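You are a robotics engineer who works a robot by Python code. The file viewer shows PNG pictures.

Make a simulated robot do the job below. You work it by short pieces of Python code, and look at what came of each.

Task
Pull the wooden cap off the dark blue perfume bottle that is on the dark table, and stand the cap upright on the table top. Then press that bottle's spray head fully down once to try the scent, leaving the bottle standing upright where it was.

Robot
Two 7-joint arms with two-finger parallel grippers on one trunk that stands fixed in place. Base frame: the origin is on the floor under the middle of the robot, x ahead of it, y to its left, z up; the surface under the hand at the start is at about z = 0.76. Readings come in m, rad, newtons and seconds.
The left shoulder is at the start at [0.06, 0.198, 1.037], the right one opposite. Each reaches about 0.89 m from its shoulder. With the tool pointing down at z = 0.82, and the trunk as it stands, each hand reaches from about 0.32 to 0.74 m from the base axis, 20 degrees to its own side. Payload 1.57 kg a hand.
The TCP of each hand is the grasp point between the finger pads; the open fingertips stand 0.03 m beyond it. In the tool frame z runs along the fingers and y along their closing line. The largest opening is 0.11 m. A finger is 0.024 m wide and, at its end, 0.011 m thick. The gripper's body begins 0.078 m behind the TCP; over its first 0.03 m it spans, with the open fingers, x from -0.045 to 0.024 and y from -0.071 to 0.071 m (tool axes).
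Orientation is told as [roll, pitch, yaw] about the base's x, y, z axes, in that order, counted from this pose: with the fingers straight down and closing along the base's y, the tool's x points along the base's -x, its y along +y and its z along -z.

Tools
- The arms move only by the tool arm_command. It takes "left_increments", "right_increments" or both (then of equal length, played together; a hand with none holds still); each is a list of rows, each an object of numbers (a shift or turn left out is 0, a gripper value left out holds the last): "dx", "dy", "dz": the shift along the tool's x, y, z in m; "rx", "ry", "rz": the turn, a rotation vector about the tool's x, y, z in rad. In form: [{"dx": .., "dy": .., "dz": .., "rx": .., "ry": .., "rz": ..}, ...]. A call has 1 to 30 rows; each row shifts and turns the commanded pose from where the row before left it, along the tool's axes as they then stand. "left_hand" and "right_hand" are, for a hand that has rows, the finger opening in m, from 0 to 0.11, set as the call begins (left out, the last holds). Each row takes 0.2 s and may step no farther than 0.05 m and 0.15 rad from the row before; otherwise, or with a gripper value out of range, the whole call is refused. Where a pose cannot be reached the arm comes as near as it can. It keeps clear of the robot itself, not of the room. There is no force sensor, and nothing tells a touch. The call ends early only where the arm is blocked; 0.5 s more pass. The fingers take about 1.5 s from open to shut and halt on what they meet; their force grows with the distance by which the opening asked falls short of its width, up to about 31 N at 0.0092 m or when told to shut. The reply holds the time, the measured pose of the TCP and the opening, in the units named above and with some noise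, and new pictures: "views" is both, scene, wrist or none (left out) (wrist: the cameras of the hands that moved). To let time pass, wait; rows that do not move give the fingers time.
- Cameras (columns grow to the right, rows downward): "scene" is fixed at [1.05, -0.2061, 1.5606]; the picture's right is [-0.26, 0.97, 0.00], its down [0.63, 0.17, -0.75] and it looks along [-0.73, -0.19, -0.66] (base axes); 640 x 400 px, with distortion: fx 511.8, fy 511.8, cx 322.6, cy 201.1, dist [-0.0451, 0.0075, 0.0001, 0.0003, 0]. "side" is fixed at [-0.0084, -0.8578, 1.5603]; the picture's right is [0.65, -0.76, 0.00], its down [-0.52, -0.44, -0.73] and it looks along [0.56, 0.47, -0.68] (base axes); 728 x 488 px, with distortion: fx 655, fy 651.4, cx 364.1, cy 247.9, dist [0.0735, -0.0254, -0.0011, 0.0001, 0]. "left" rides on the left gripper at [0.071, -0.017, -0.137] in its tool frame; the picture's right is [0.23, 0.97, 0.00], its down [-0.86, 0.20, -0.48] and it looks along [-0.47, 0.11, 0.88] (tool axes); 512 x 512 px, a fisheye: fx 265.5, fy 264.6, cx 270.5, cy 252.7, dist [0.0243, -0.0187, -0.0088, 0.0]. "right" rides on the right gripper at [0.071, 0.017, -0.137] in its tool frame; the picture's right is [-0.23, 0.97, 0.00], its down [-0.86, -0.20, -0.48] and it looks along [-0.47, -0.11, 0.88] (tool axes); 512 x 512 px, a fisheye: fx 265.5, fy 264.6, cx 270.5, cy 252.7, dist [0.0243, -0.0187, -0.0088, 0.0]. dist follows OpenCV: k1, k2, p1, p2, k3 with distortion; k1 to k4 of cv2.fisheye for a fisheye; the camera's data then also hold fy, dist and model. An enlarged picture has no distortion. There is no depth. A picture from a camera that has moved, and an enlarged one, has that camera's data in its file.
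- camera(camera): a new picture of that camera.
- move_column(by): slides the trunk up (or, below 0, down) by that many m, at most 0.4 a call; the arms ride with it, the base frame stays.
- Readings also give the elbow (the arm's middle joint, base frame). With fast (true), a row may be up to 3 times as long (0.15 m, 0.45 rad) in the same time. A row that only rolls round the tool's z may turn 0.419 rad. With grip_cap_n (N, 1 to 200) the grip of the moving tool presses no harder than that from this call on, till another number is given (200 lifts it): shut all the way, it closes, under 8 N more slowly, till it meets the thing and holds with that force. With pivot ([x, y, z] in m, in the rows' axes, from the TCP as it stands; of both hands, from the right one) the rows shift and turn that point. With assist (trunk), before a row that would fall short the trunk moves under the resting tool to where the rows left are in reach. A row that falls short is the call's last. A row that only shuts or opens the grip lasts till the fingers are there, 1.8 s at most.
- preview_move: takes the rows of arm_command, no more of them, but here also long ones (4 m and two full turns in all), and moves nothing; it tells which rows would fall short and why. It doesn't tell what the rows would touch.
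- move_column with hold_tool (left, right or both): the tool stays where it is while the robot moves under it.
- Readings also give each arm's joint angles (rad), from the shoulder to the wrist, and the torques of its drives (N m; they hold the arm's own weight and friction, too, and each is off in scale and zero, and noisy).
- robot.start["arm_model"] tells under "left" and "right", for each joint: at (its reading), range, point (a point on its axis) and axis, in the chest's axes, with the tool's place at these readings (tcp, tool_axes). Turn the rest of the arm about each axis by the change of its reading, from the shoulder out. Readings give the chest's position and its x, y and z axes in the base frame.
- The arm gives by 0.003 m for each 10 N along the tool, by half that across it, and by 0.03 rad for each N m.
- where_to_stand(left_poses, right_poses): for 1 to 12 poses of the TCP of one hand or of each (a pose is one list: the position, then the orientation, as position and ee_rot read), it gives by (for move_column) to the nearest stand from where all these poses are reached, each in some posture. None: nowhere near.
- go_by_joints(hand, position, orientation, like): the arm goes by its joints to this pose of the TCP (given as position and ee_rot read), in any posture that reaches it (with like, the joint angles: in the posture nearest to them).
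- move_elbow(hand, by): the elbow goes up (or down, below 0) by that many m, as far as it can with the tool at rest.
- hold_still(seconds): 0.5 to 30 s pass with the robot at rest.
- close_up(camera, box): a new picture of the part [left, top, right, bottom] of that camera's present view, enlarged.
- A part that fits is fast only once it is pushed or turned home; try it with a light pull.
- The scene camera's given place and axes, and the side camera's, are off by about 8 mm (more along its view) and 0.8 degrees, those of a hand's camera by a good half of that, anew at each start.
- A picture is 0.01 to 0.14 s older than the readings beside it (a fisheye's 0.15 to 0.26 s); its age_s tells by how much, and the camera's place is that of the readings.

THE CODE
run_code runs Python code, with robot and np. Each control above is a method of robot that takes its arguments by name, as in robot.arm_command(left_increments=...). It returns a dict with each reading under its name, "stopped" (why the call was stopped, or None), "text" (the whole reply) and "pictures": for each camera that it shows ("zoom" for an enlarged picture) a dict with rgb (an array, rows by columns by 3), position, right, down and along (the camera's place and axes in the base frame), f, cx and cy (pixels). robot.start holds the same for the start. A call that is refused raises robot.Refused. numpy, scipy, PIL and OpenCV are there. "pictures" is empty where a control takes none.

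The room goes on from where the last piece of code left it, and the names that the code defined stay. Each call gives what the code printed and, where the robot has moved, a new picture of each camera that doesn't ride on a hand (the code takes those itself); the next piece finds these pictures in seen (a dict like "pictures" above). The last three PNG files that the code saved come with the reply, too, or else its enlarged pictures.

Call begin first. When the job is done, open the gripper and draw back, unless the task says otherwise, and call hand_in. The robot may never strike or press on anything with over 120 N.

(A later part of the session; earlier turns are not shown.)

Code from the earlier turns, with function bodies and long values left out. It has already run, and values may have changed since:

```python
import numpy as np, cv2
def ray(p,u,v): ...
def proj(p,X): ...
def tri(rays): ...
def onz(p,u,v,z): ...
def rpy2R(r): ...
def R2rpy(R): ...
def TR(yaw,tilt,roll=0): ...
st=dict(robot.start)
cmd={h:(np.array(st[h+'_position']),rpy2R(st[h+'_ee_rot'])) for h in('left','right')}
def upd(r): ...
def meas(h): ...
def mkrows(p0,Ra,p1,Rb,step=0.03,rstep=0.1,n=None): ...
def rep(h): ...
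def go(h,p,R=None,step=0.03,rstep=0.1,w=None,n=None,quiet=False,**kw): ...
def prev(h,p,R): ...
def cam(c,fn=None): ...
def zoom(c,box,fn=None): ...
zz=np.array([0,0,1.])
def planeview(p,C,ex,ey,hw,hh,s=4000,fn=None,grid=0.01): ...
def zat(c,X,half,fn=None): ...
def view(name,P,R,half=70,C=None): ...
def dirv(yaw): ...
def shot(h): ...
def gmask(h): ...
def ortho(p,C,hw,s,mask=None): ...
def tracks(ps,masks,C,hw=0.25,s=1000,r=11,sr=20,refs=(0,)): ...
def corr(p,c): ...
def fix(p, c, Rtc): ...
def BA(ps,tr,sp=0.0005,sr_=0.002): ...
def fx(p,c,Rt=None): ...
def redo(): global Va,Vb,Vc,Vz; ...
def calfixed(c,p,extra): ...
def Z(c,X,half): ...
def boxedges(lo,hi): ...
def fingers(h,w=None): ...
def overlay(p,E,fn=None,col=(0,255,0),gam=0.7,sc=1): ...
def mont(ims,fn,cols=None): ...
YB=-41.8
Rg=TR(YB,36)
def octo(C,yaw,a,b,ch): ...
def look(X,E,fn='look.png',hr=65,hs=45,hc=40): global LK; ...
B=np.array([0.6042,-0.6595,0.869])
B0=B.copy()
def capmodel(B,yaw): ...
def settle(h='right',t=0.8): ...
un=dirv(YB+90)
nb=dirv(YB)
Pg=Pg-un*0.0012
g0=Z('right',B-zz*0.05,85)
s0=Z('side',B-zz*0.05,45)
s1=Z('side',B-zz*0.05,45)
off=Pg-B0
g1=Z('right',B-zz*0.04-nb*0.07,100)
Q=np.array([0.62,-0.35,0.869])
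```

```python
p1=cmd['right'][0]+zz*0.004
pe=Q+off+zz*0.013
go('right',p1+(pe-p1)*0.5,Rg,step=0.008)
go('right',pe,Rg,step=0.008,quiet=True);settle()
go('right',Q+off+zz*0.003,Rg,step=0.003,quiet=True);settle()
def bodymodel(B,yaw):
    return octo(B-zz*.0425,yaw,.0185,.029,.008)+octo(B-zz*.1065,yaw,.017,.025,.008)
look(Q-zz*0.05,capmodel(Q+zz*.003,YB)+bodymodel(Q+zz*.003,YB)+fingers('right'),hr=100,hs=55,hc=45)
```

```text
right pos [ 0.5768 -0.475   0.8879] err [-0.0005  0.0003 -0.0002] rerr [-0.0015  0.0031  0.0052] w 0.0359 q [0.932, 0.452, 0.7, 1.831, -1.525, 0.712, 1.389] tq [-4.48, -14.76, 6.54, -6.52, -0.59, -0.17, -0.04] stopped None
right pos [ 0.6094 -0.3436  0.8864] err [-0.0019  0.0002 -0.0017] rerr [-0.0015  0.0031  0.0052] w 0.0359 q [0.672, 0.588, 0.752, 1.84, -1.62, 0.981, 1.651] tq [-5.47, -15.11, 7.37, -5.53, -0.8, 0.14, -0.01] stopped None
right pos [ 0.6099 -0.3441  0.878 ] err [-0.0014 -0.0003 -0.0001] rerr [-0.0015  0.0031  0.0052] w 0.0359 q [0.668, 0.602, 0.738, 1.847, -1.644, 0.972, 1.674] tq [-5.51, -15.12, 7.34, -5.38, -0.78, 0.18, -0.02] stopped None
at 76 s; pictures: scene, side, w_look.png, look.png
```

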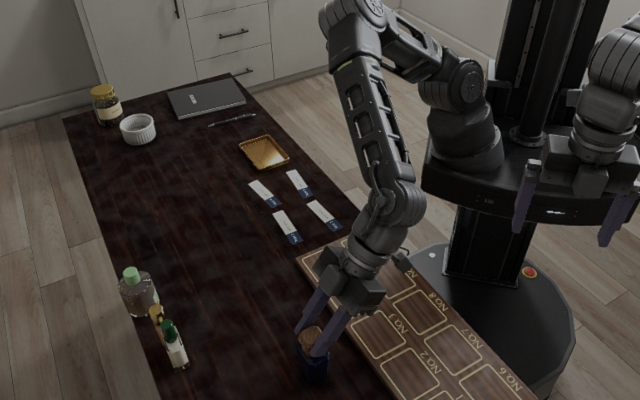

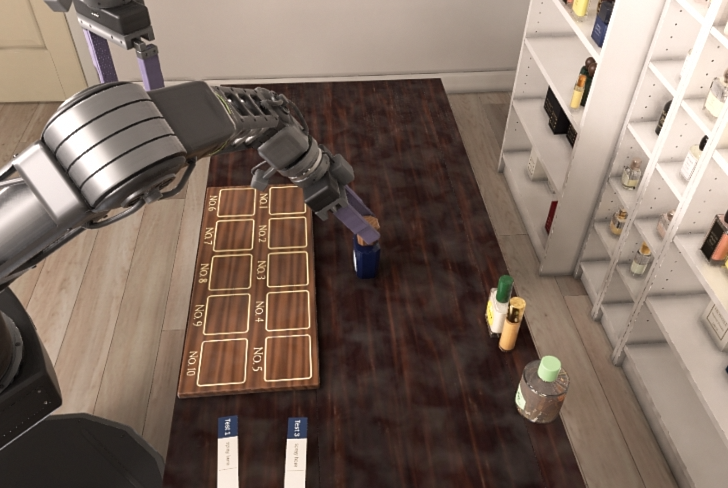

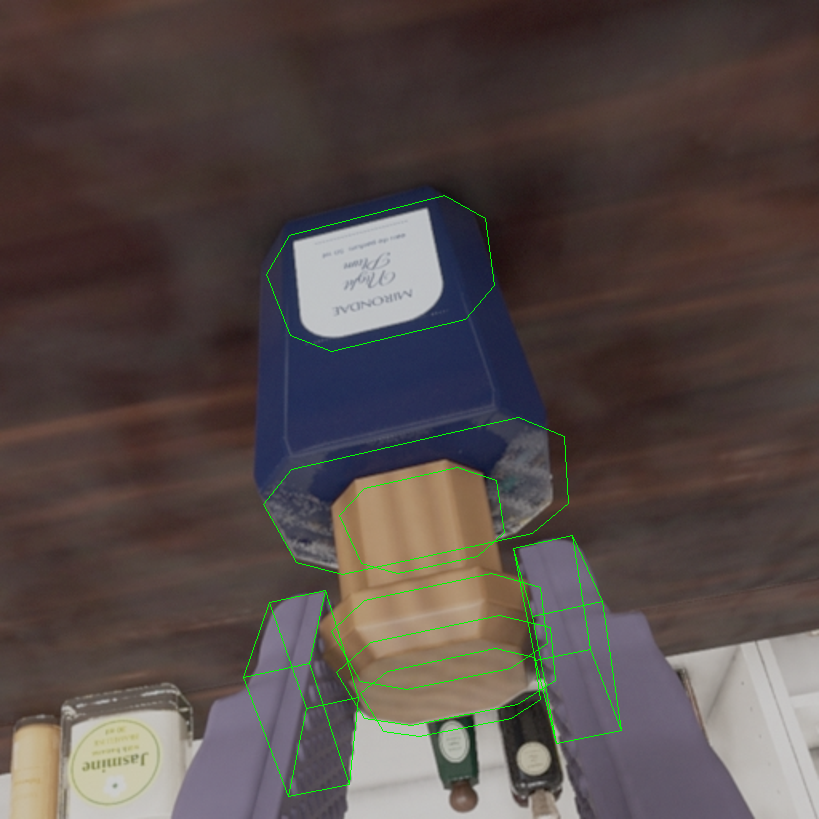

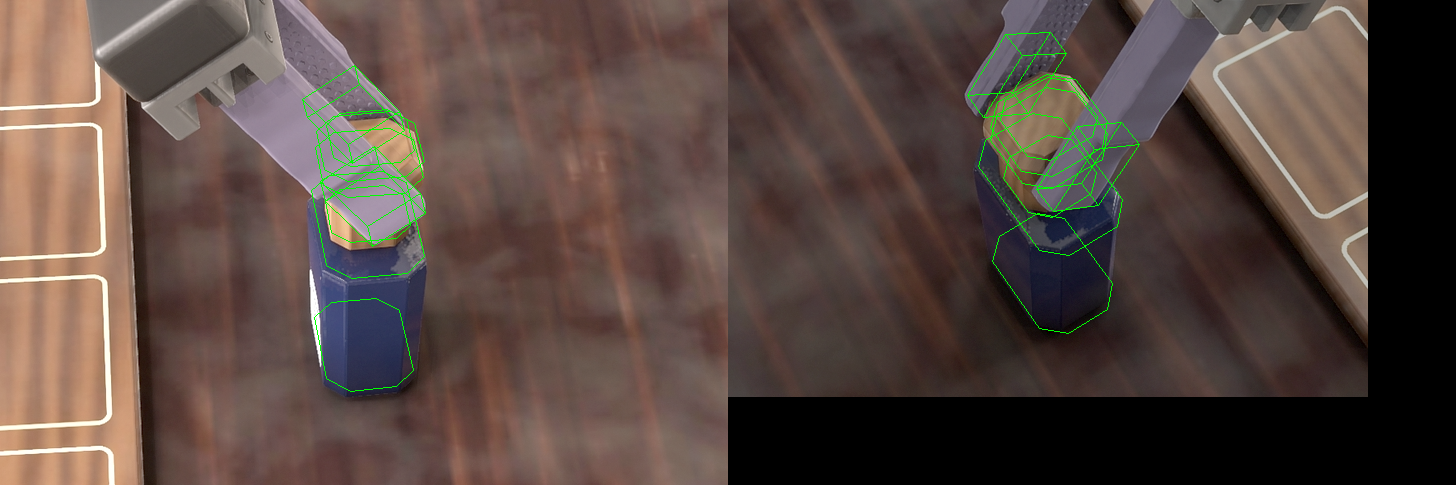

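```python
go('right',Q+off-zz*0.0005,Rg,step=0.001,quiet=True);settle()
go('right',cmd['right'][0],Rg,n=6,w=0.06,quiet=True);settle()
go('right',Q+off+zz*0.05,Rg,step=0.01,quiet=True);settle()
Ve=Z('right',Q-zz*0.05,70)
Rv=TR(YB,0)
prev('right',Q+zz*0.07,Rv)
go('right',Q+zz*0.07,Rv,step=0.01,quiet=True);settle()
Q1=Q+np.array([-0.0012,-0.0003,0])
look(Q-zz*0.05,capmodel(Q1,YB)+bodymodel(Q1,YB)+fingers('right'),hr=70,hs=55,hc=45)
overlay(Ve,capmodel(Q1,YB)+bodymodel(Q1,YB),'ve.png',sc=1.6)
```

```text
right pos [ 0.6097 -0.3436  0.8741] err [-0.0016  0.0002 -0.0005] rerr [-0.0022  0.0024  0.0072] w 0.0359 q [0.663, 0.607, 0.733, 1.847, -1.655, 0.974, 1.682] tq [-4.32, -12.66, 5.85, -3.96, -0.13, 0.19, 0.03] stopped None
right pos [ 0.6095 -0.3423  0.8736] err [-0.0018  0.0015 -0.001 ] rerr [-0.0022  0.0024  0.0072] w 0.0599 q [0.663, 0.611, 0.731, 1.848, -1.658, 0.972, 1.686] tq [-5.12, -13.93, 6.69, -4.65, -0.53, 0.14, 0.0] stopped None
right pos [ 0.6101 -0.3421  0.9233] err [-0.0012  0.0017 -0.0018] rerr [-0.0022  0.0024  0.0072] w 0.0599 q [0.663, 0.517, 0.777, 1.822, -1.52, 0.998, 1.571] tq [-4.88, -13.61, 6.46, -5.32, -0.53, 0.08, 0.01] stopped None
every row is in reach
right pos [ 0.6181 -0.3486  0.9382] err [-0.0019  0.0014 -0.0008] rerr [-0.0022  0.0006 -0.0005] w 0.0599 q [0.365, 0.735, 0.387, 1.037, -0.618, 1.412, 0.756] tq [-6.08, -17.52, 4.91, -5.91, 0.12, 0.07, -0.01] stopped None
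at 86 s; pictures: scene, side, w_look.png, look.png, ve.png
```

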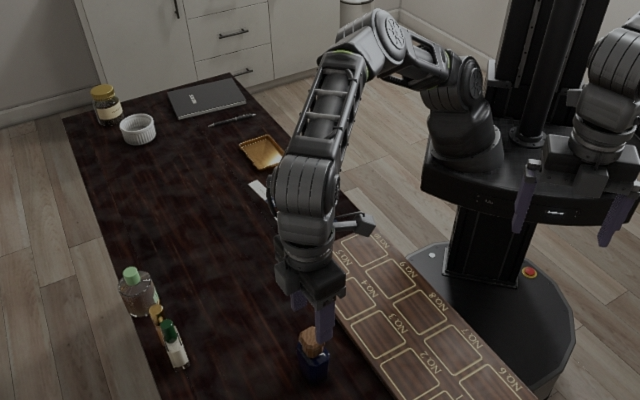

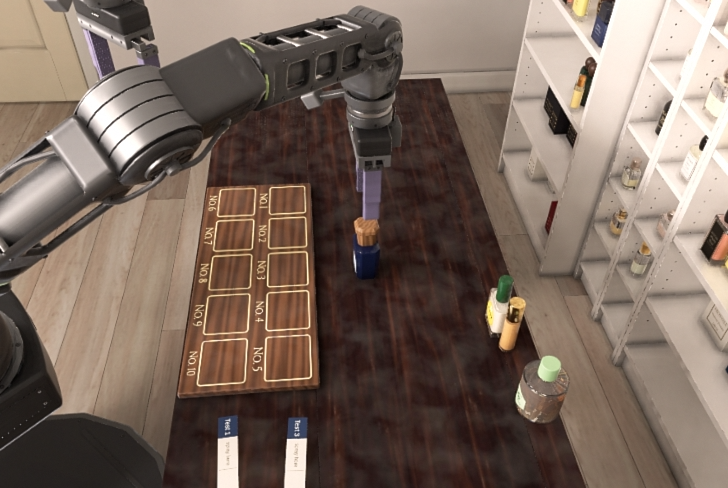

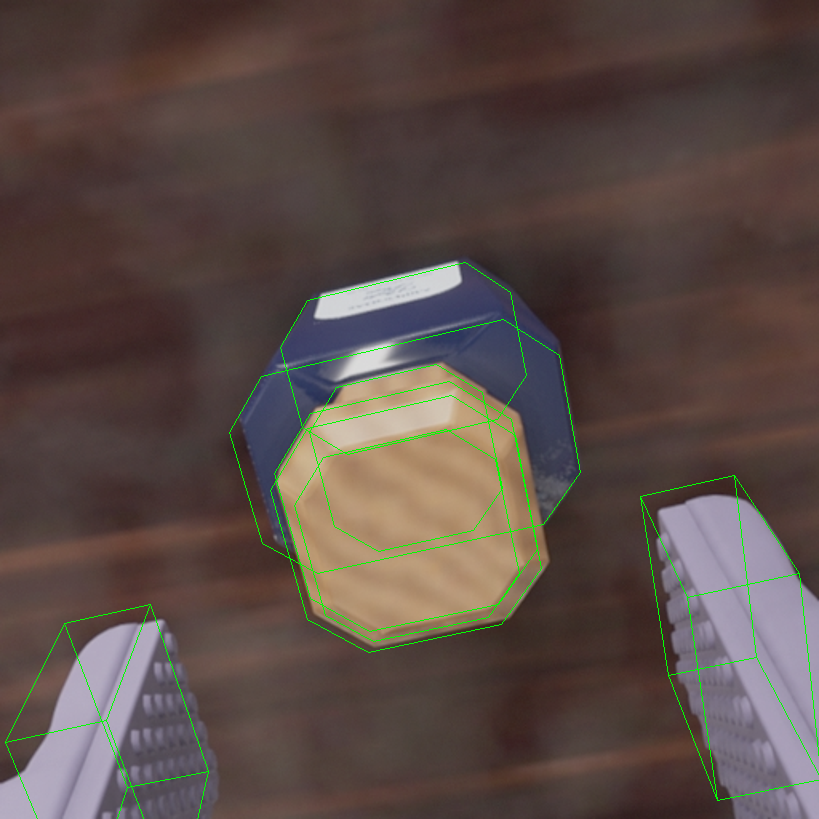

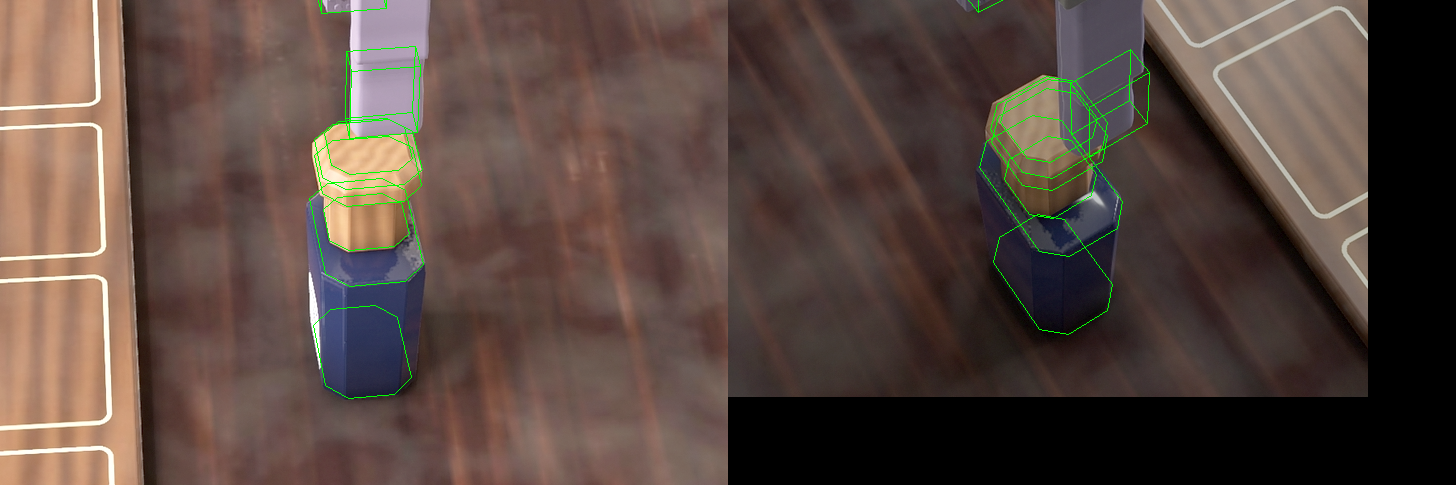

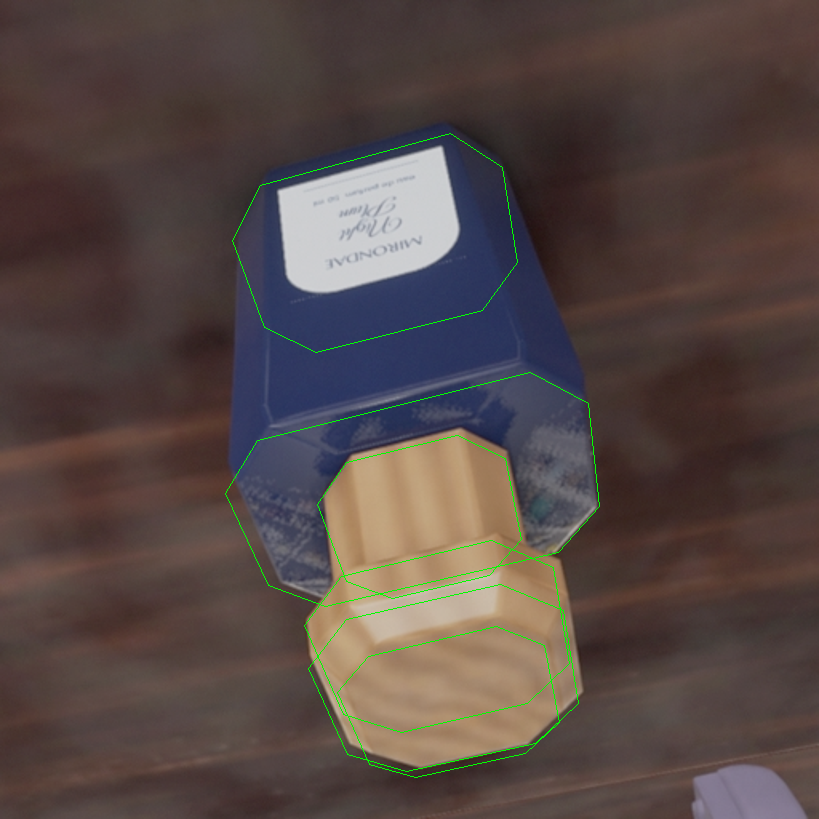

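```python
Q1=np.array([0.6188,-0.3495,0.869])
Rl=TR(YB,55)
Pl=np.array([Q1[0],Q1[1],0.803])-Rl[:,2]*0.012
w1=np.array([0.50,-0.13,0.95])
prev('left',w1,TR(YB,45))
go('left',w1,TR(YB,45),w=0.085)
prev('left',Pl-nb*0.08+zz*0.03,Rl)
go('left',Pl-nb*0.08+zz*0.03,Rl,step=0.02,quiet=True);settle('left')
prev('left',Pl,Rl)
print(st['left_elbow'],st['right_elbow'],st['chest position']);rep('right')
E=capmodel(Q1,YB)+bodymodel(Q1,YB)+fingers('left')
overlay(Z('left',Q1-zz*0.06,110),E,'l.png',sc=1.6)
mont([overlay(Z('side',Q1-zz*0.04-nb*0.06,100),E),overlay(Z('scene',Q1-zz*0.04-nb*0.06,80),E)],'look.png')
```

```text
every row is in reach
left pos [ 0.5002 -0.1285  0.9531] err [0.0002 0.0015 0.0031] rerr [-0.0005 -0.0017  0.0003] w 0.0853 q [-0.96, 0.463, -0.36, 2.093, -0.538, 0.038, 0.377] tq [-3.86, -11.38, 1.52, -6.96, -0.05, -0.98, -0.05] stopped None
every row is in reach
left pos [ 0.5511 -0.2886  0.8422] err [-0.0007  0.001   0.0023] rerr [ 0.0015 -0.0001 -0.0008] w 0.0853 q [-1.15, 1.164, -0.513, 1.634, -0.222, -0.279, 0.468] tq [-3.95, -18.02, -2.06, -6.71, 0.09, -0.98, 0.01] stopped None
every row is in reach
[0.1959, -0.0168, 1.2149] [0.2817, -0.3345, 1.2051] [0.0015, -0.0022, 1.0359]
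right pos [ 0.6179 -0.3488  0.938 ] err [-0.0021  0.0012 -0.001 ] rerr [-0.0022  0.0006 -0.0005] w 0.0599 q [0.365, 0.733, 0.387, 1.038, -0.618, 1.41, 0.757] tq [-6.15, -17.4, 4.74, -5.93, 0.12, 0.06, 0.0] stopped None
at 93 s; pictures: scene, side, l.png, look.png
```

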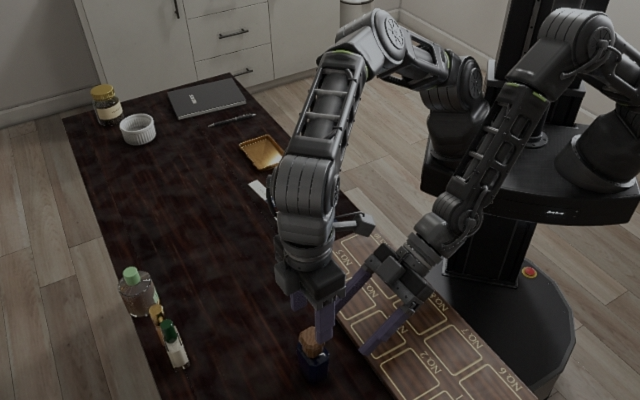

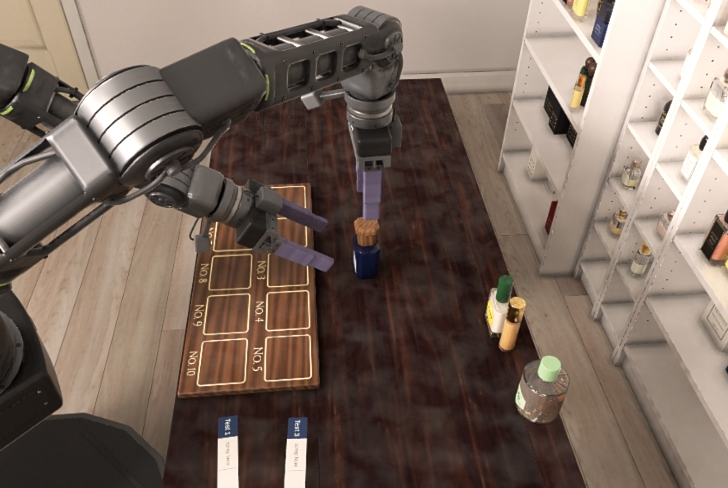

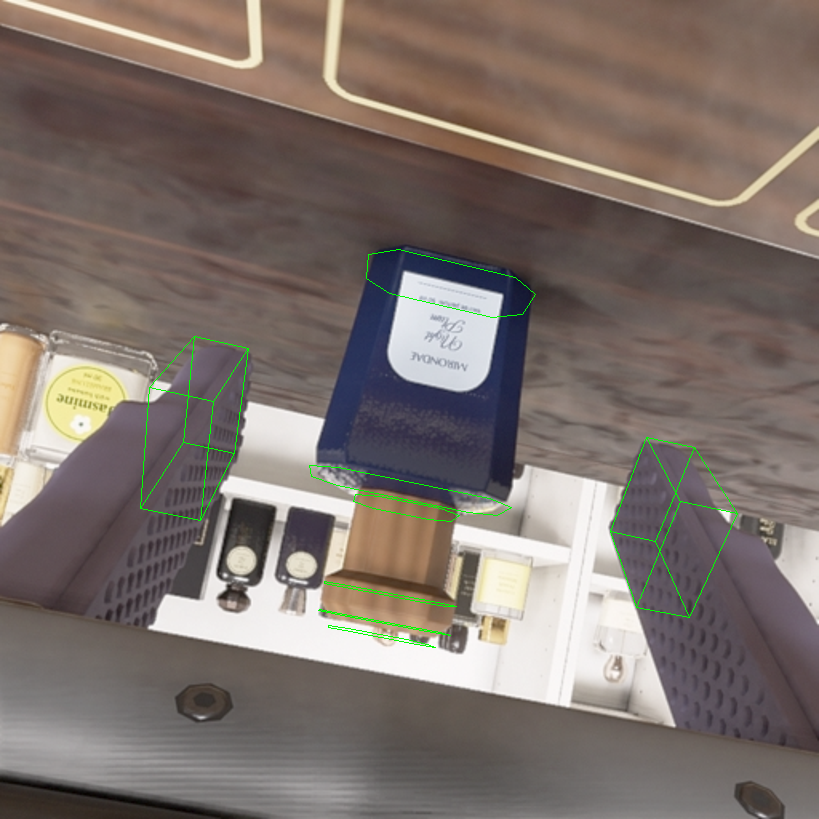

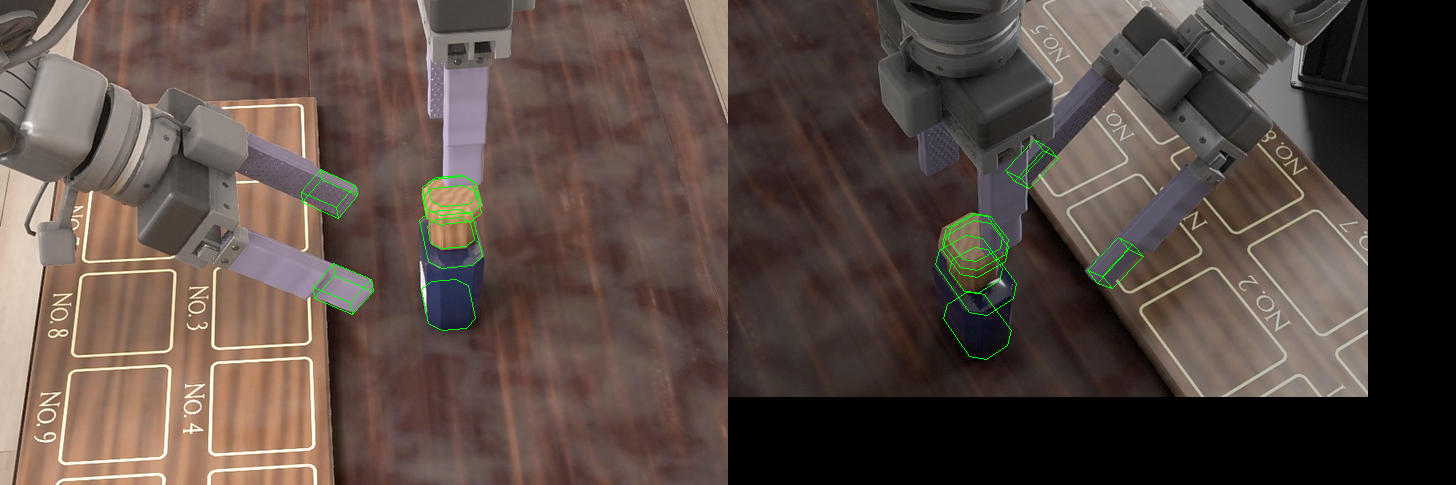

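```python
go('left',Pl-nb*0.04-zz*0.001,Rl,step=0.01,quiet=True)
go('left',Pl-zz*0.002,Rl,step=0.008,quiet=True);settle('left')
e=meas('left')[0]-Pl;print('err n,u,z',e@nb,e@un,e[2])
go('left',cmd['left'][0],Rl,n=12,w=0.0,grip_cap_n=7,quiet=True);settle('left')
go('left',cmd['left'][0],Rl,n=5,w=0.0,grip_cap_n=200,quiet=True);settle('left')
Pr=Q1-zz*0.008+zz*0.016+np.array([0.0015,-0.001,0.0008])
go('right',Pr+zz*0.03,Rv,step=0.01,w=0.052,quiet=True);settle()
E=capmodel(Q1,YB)+bodymodel(Q1,YB)+fingers('left')+fingers('right')
mont([overlay(Z('left',Q1-zz*0.05,120),E),overlay(Z('right',Q1-zz*0.02,90),E)],'l.png')
mont([overlay(Z('side',Q1-zz*0.01-nb*0.03,100),E),overlay(Z('scene',Q1-zz*0.01-nb*0.03,80),E)],'look.png')
```

```text
left pos [ 0.6105 -0.3418  0.8105] err [-0.001   0.0011  0.0026] rerr [ 0.0017  0.0011 -0.0016] w 0.0853 q [-0.965, 1.4, -0.403, 1.166, -0.276, -0.094, 0.457] tq [-4.92, -21.2, -0.91, -7.45, -0.01, -1.03, -0.02] stopped None
err n,u,z -0.001489926286820643 0.00020794569448759454 0.0006170827637873577
left pos [ 0.6107 -0.3417  0.8107] err [-0.0008  0.0012  0.0028] rerr [-0.0013  0.0011  0.0011] w 0.0571 q [-0.965, 1.398, -0.405, 1.171, -0.272, -0.103, 0.457] tq [-5.61, -22.64, -1.26, -8.18, 0.02, -1.44, -0.02] stopped None
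left pos [ 0.6106 -0.3421  0.8106] err [-0.0009  0.0008  0.0027] rerr [-0.0014 -0.0015 -0.0005] w 0.0569 q [-0.969, 1.401, -0.407, 1.168, -0.272, -0.099, 0.457] tq [-5.4, -21.0, -0.81, -7.36, 0.02, -1.06, 0.02] stopped None
right pos [ 0.6188 -0.3488  0.9056] err [-0.0015  0.0017 -0.0022] rerr [-0.0008  0.0021 -0.0005] w 0.0521 q [0.382, 0.757, 0.372, 1.086, -0.621, 1.34, 0.768] tq [-6.18, -17.57, 4.94, -6.01, 0.14, 0.07, 0.01] stopped None
at 106 s; pictures: scene, side, l.png, look.png
```

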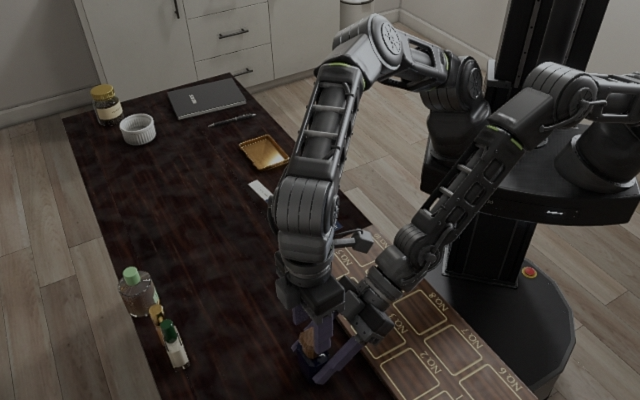

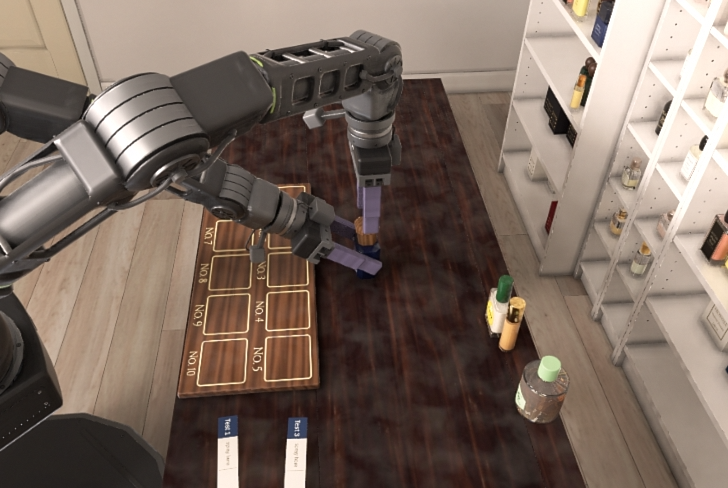

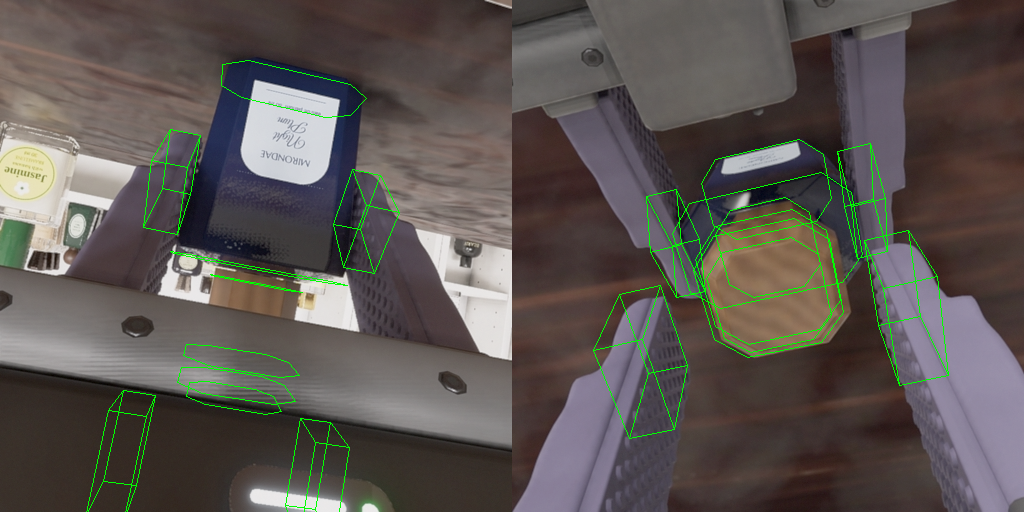

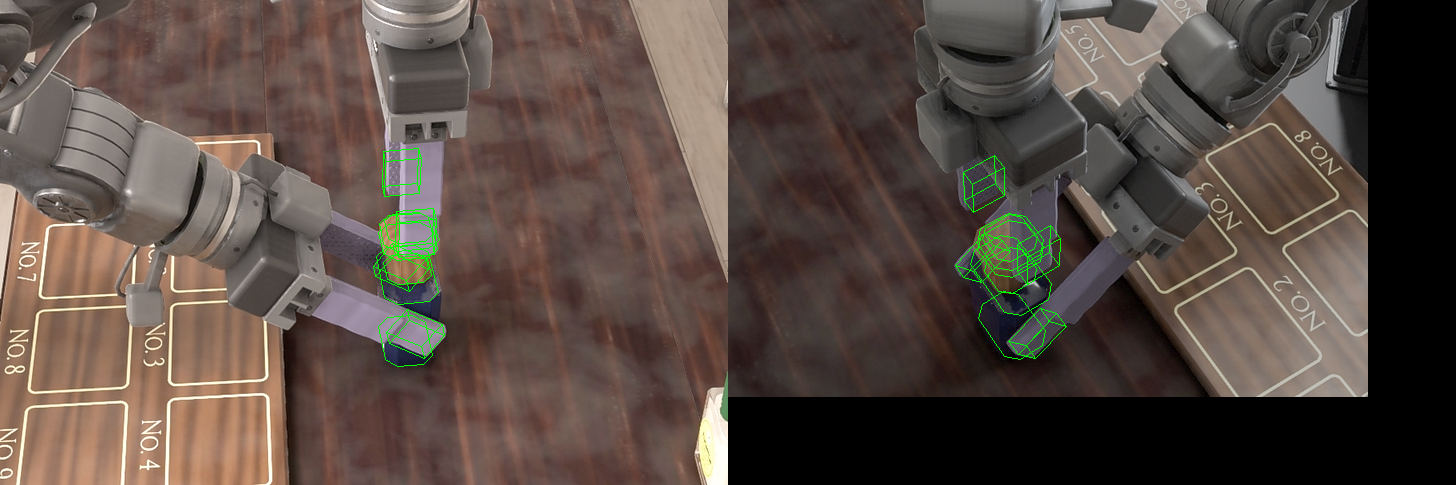

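```python
Pr=Pr+un*0.0005
go('right',Pr,Rv,step=0.005,quiet=True);settle()
go('right',Pr,Rv,n=10,w=0.0,grip_cap_n=7,quiet=True);settle()
go('right',Pr,Rv,n=5,w=0.0,grip_cap_n=200,quiet=True);settle();rep('left')
capgrip=meas('right')[0].copy()
s0=Z('side',Q1-zz*0.03,45)
for dz in (0.004,0.008,0.012):
    go('right',Pr+zz*dz,Rv,n=4);rep('left')
settle()
s1=Z('side',Q1-zz*0.03,45)
mont([overlay(s0,[]),overlay(s1,[])],'s.png')
mont([overlay(Z('left',Q1-zz*0.05,120),[]),overlay(Z('right',Q1-zz*0.02,90),[])],'l.png')
```

```text
right pos [ 0.6182 -0.3494  0.8754] err [-0.0024  0.0007 -0.0024] rerr [-0.0008  0.0021 -0.0005] w 0.0521 q [0.393, 0.784, 0.354, 1.124, -0.628, 1.272, 0.778] tq [-6.18, -17.77, 4.95, -5.93, 0.12, 0.07, -0.01] stopped None
right pos [ 0.6184 -0.3493  0.8755] err [-0.0022  0.0008 -0.0023] rerr [-0.0066  0.0046 -0.0005] w 0.037 q [0.389, 0.785, 0.353, 1.121, -0.63, 1.278, 0.78] tq [-6.99, -16.98, 5.56, -5.15, 0.6, 0.31, -0.01] stopped None
right pos [ 0.6184 -0.3495  0.8755] err [-0.0022  0.0006 -0.0023] rerr [-0.0031  0.0041 -0.0004] w 0.0356 q [0.391, 0.787, 0.353, 1.117, -0.628, 1.279, 0.777] tq [-6.11, -17.4, 4.71, -5.28, 0.16, 0.36, 0.01] stopped None
left pos [ 0.6104 -0.342   0.8106] err [-0.0011  0.0009  0.0027] rerr [-0.0014 -0.0015 -0.0035] w 0.0569 q [-0.969, 1.401, -0.407, 1.168, -0.272, -0.099, 0.457] tq [-4.77, -21.58, -1.28, -7.87, 0.06, -1.14, 0.07] stopped None
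right pos [ 0.6204 -0.3493  0.8762] err [-0.0002  0.0008 -0.0056] rerr [-0.006   0.0053 -0.0005] w 0.0356 q [0.387, 0.784, 0.351, 1.117, -0.63, 1.281, 0.78] tq [-8.09, -20.54, 6.41, -6.64, 0.53, 0.38, 0.02] stopped None
left pos [ 0.6109 -0.3423  0.812 ] err [-0.0006  0.0006  0.0041] rerr [-0.0046 -0.     -0.0024] w 0.0573 q [-0.969, 1.396, -0.407, 1.173, -0.272, -0.103, 0.459] tq [-4.65, -19.21, -0.94, -5.86, -0.07, -0.58, -0.05] stopped None
right pos [ 0.6196 -0.3491  0.8837] err [-0.001   0.001  -0.0021] rerr [-0.0038  0.0047 -0.0004] w 0.0356 q [0.386, 0.78, 0.353, 1.108, -0.625, 1.295, 0.775] tq [-6.54, -17.69, 4.85, -6.2, 0.14, 0.14, -0.03] stopped None
left pos [ 0.6119 -0.341   0.8111] err [0.0004 0.0019 0.0032] rerr [ 0.001   0.0003 -0.0026] w 0.0573 q [-0.967, 1.4, -0.407, 1.168, -0.272, -0.098, 0.457] tq [-4.87, -20.86, -0.92, -7.96, -0.01, -1.14, 0.03] stopped None
right pos [ 0.6194 -0.3485  0.8869] err [-0.0012  0.0016 -0.0029] rerr [-0.0038  0.0047 -0.0004] w 0.0356 q [0.382, 0.775, 0.353, 1.105, -0.623, 1.304, 0.773] tq [-6.11, -18.04, 4.99, -5.9, 0.21, 0.19, -0.05] stopped None
left pos [ 0.6119 -0.3412  0.8111] err [0.0004 0.0017 0.0032] rerr [ 0.0002  0.0011 -0.0003] w 0.0572 q [-0.967, 1.4, -0.407, 1.168, -0.272, -0.098, 0.457] tq [-5.16, -20.97, -0.66, -7.7, -0.03, -1.22, 0.01] stopped None
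right pos [ 0.6193 -0.3486  0.8868] err [-0.0013  0.0015 -0.003 ] rerr [-0.0038  0.0047 -0.0004] w 0.0356 q [0.382, 0.775, 0.353, 1.105, -0.623, 1.304, 0.773] tq [-6.31, -17.77, 5.07, -5.91, 0.12, 0.09, 0.0] stopped None
at 119 s; pictures: scene, side, s.png, l.png
```

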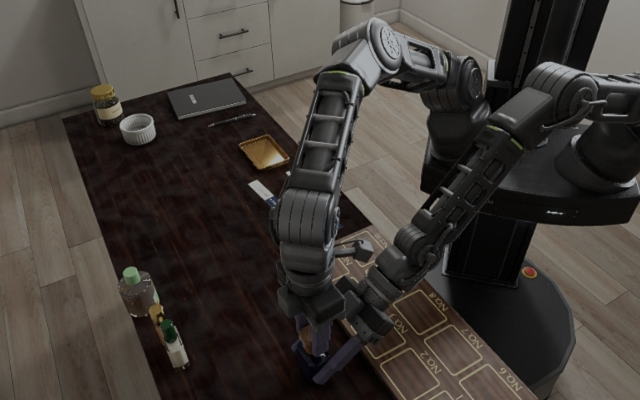

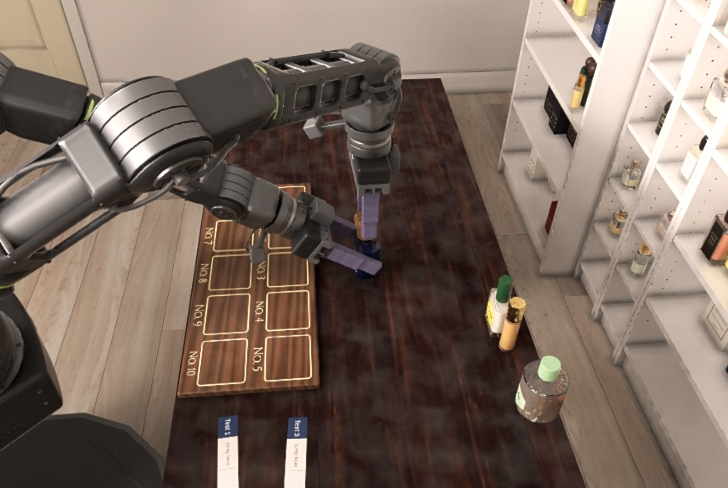

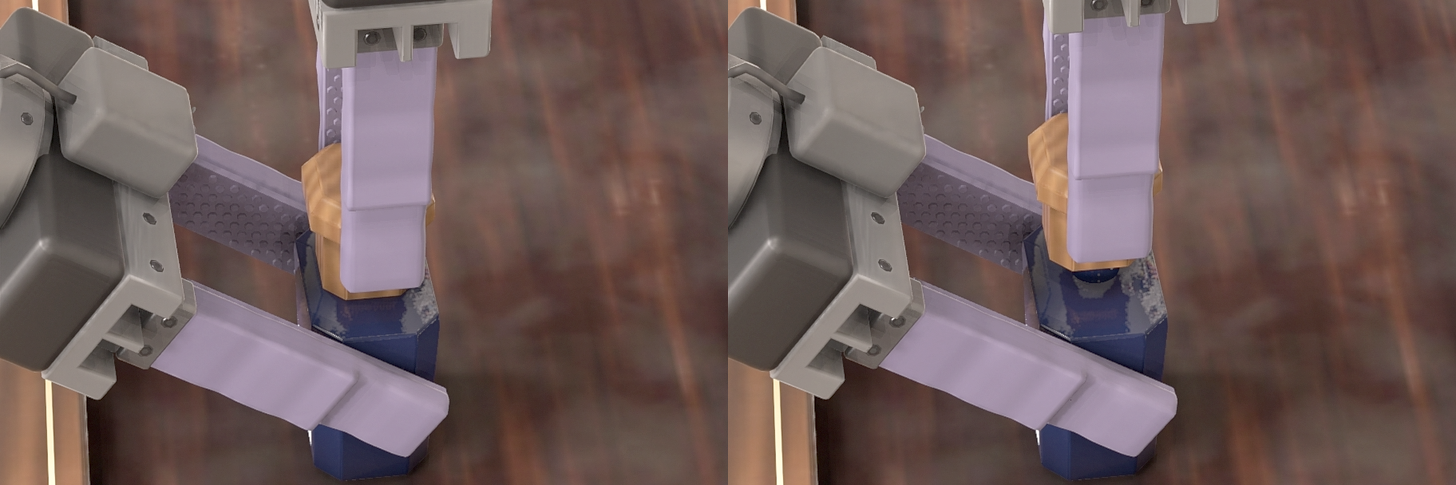

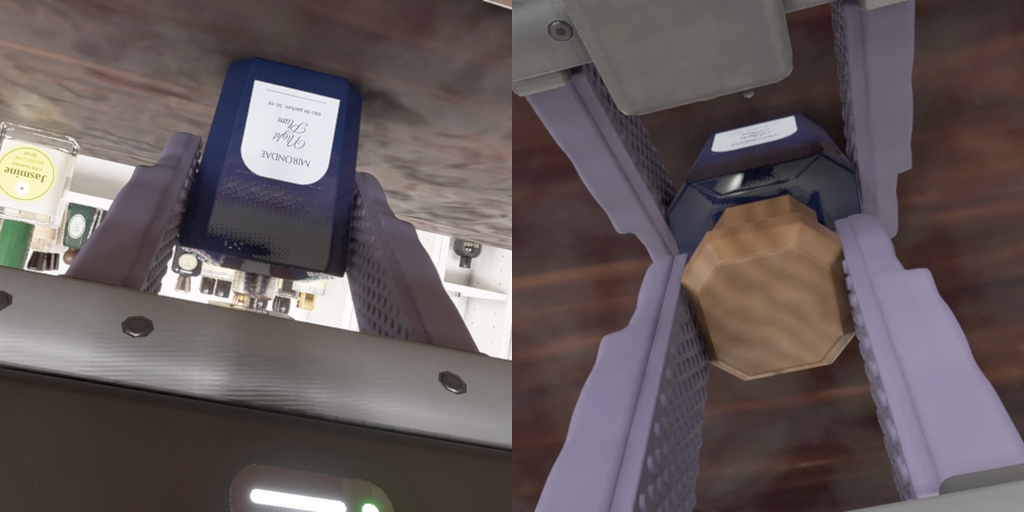

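```python
go('right',Pr+zz*0.052,Rv,step=0.004,quiet=True);settle();rep('left')
mont([overlay(Z('side',Q1-zz*0.01,45),[]),overlay(Z('scene',Q1-zz*0.01,40),[])],'s.png')
K=np.array([0.44,-0.62,0.92])
prev('right',K,Rv)
```

```text
right pos [ 0.6198 -0.3488  0.9258] err [-0.0008  0.0013 -0.004 ] rerr [-0.0038  0.0047 -0.0004] w 0.0356 q [0.354, 0.745, 0.356, 1.042, -0.604, 1.393, 0.752] tq [-6.28, -17.71, 4.81, -6.06, 0.11, 0.08, 0.0] stopped None
left pos [ 0.612  -0.3413  0.8111] err [0.0005 0.0016 0.0032] rerr [-0.0011 -0.0004 -0.0033] w 0.0572 q [-0.967, 1.4, -0.405, 1.168, -0.272, -0.098, 0.457] tq [-5.08, -21.18, -0.79, -7.5, -0.01, -1.07, 0.06] stopped None
every row is in reach
at 122 s; pictures: scene, side, s.png
```

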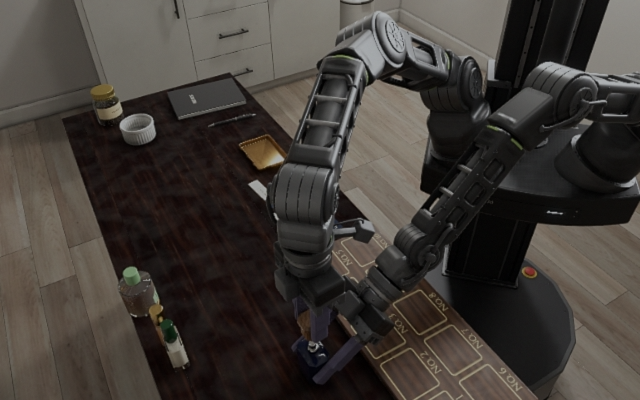

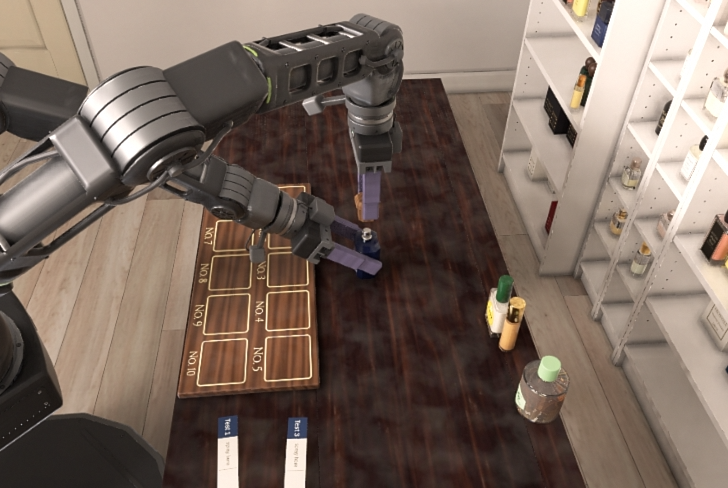

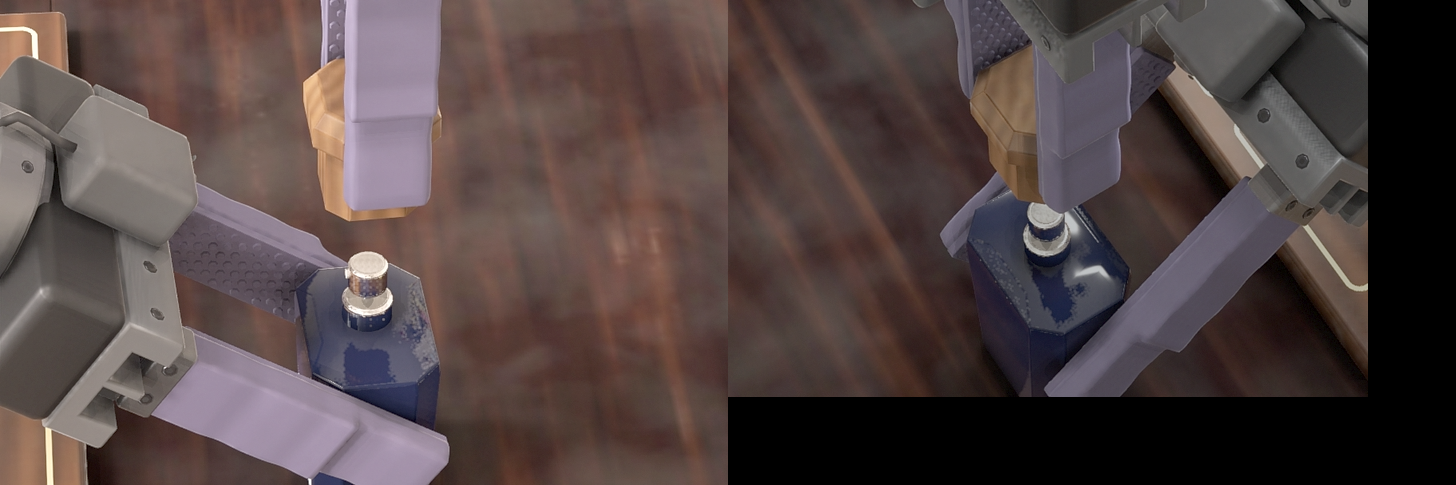

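```python
go('right',cmd['right'][0]-un*0.15,Rv,step=0.02,quiet=True)
go('right',K,Rv,step=0.02,quiet=True)
go('right',[K[0],K[1],0.815],Rv,step=0.012,quiet=True);settle()
p,R=meas('right');Kc=p+zz*(0.869-capgrip[2])
look(Kc-zz*0.02,capmodel(Kc,YB)+fingers('right'),hr=90,hs=45,hc=40)
print(Kc)
```

```text
right pos [ 0.439  -0.6192  0.8127] err [-0.001   0.0008 -0.0023] rerr [-0.0038  0.0047 -0.0004] w 0.0356 q [0.953, 0.635, 0.251, 1.25, -0.466, 1.063, 0.15] tq [-4.07, -18.21, 3.79, -6.19, 0.1, 0.09, 0.0] stopped None
[ 0.439  -0.6192  0.8062]
at 129 s; pictures: scene, side, w_look.png, look.png
```

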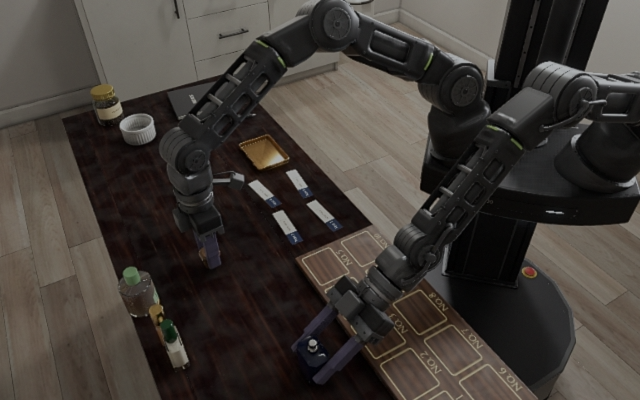

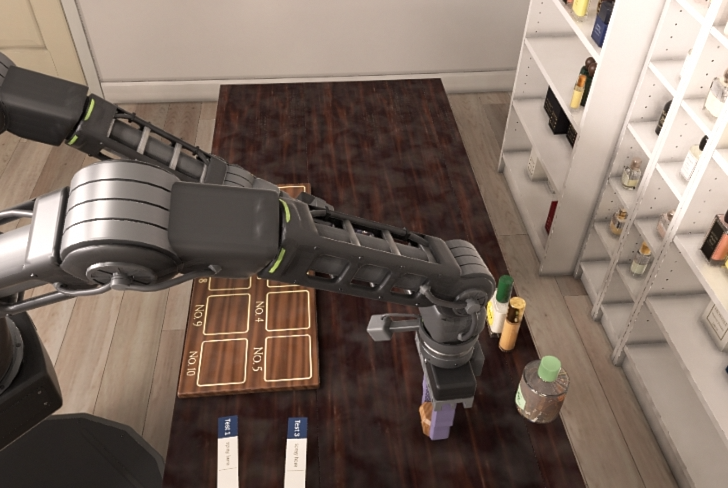

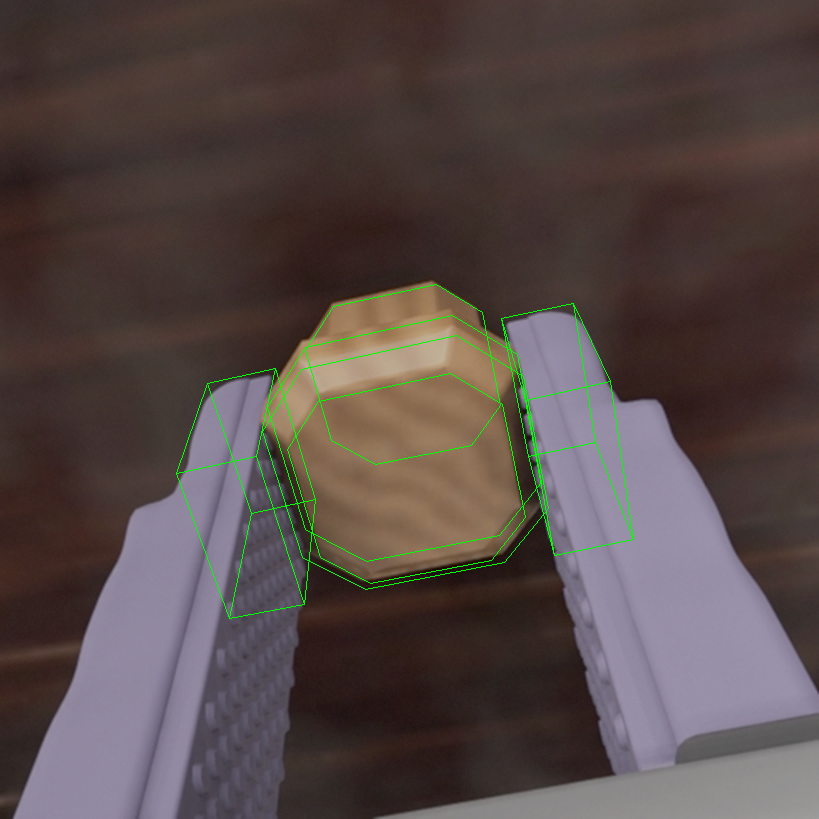

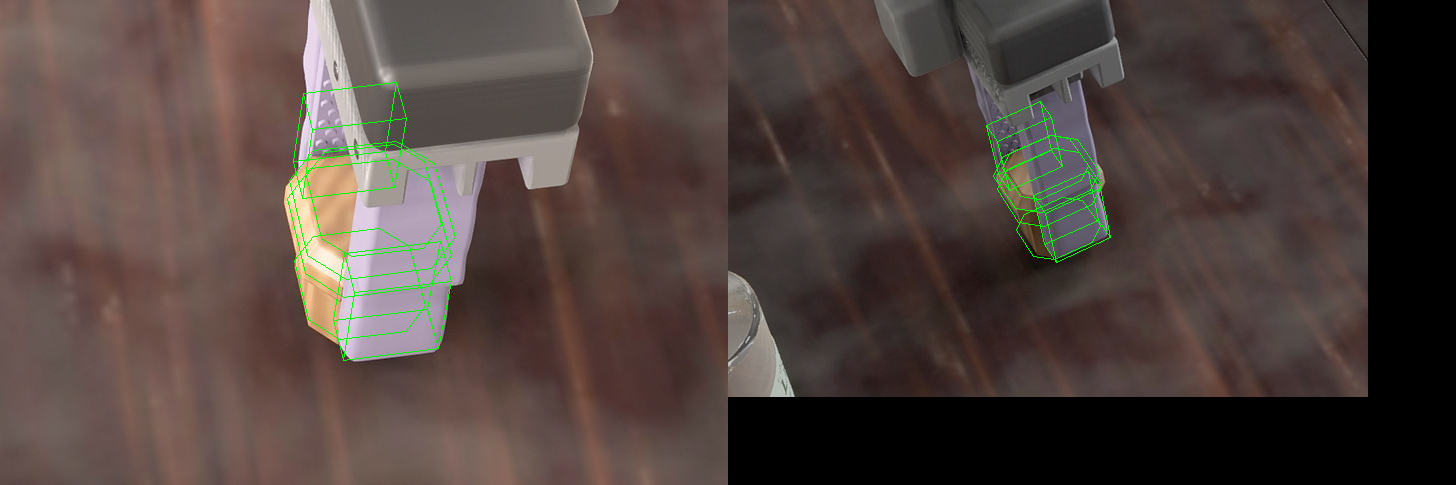

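```python
t0=np.array(st['right_joint torques'])
for z in np.arange(0.8135,0.802,-0.0015):
    go('right',[K[0],K[1],z],Rv,n=2,quiet=True)
    t=np.array(st['right_joint torques']);print(round(z,4),st['right_position'],t-t0)
    if t[1]-t0[1]>1.8 and t[3]-t0[3]>0.7:break
```

```text
0.8135 [0.4386, -0.6194, 0.8124] [ 0.02  0.04  0.07  0.26  0.01 -0.03  0.  ]
0.812 [0.4372, -0.6203, 0.8104] [-0.28  0.01 -0.2   0.   -0.06 -0.05  0.05]
0.8105 [0.438, -0.6198, 0.8085] [-0.32 -0.18 -0.32  0.09 -0.06 -0.09  0.04]
0.809 [0.4376, -0.6203, 0.8078] [ 0.3   0.16 -0.07  0.33  0.01 -0.09 -0.03]
0.8075 [0.4381, -0.6202, 0.8074] [-0.33  0.14 -0.03  0.03 -0.05 -0.03  0.03]
0.806 [0.4389, -0.6203, 0.8044] [-0.35  0.5  -0.22  0.39 -0.01 -0.12  0.05]
0.8045 [0.4388, -0.6203, 0.8044] [ 0.65  1.74 -0.37  0.78  0.01 -0.04 -0.04]
0.803 [0.4388, -0.6203, 0.8043] [ 0.88  4.48 -0.92  1.59  0.02 -0.27 -0.05]
at 134 s; pictures: scene, side
```

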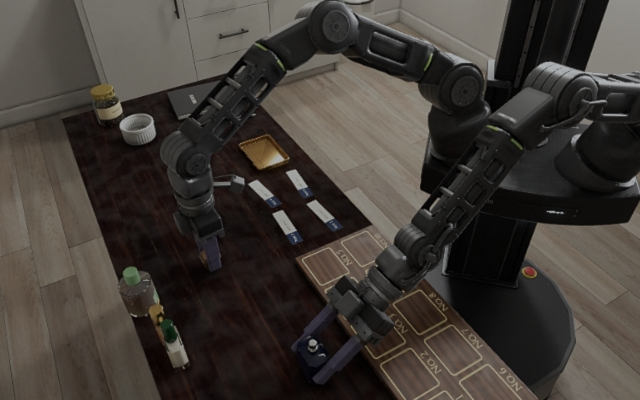

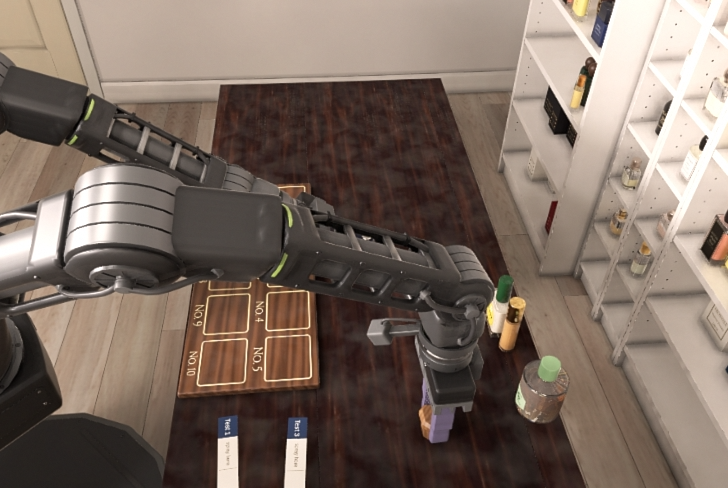

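```python
go('right',[K[0],K[1],0.8053],Rv,n=2,quiet=True)
go('right',cmd['right'][0],Rv,n=7,w=0.062,quiet=True)
go('right',[K[0],K[1],0.90],Rv,step=0.012,quiet=True);settle()
Kc=np.array([0.4388,-0.6203,0.799])
ik=overlay(Z('side',Kc-zz*0.02,42),capmodel(Kc,YB))
go('left',cmd['left'][0],Rl,n=7,w=0.085,quiet=True)
go('left',Pl-nb*0.03+zz*0.028,Rl,step=0.006,quiet=True);settle('left')
Lv=Z('left',Q1-zz*0.035,60)
Sv=Z('side',Q1-zz*0.035,42);Cv=Z('scene',Q1-zz*0.035,34)
mont([ik,overlay(Sv,[]),overlay(Cv,[])],'s.png')
overlay(Lv,[],'l.png',sc=1.6)
planeview(Lv,np.array([Q1[0],Q1[1],0.83]),-un,zz,0.04,0.04,s=10000,fn='pl.png',grid=0.005)
```

```text
right pos [ 0.4378 -0.6194  0.899 ] err [-0.0022  0.0006 -0.001 ] rerr [-0.0017  0.0056 -0.0004] w 0.062 q [0.918, 0.522, 0.257, 1.189, -0.421, 1.237, 0.119] tq [-3.88, -17.34, 3.54, -6.4, 0.1, 0.09, 0.01] stopped None
left pos [ 0.5887 -0.3224  0.8392] err [-0.0004  0.0006  0.0013] rerr [ 0.0013  0.0014 -0.0025] w 0.0852 q [-1.035, 1.262, -0.436, 1.374, -0.257, -0.152, 0.452] tq [-4.66, -20.03, -1.34, -7.27, 0.03, -1.04, -0.02] stopped None
at 145 s; pictures: scene, side, l.png, pl.png
```

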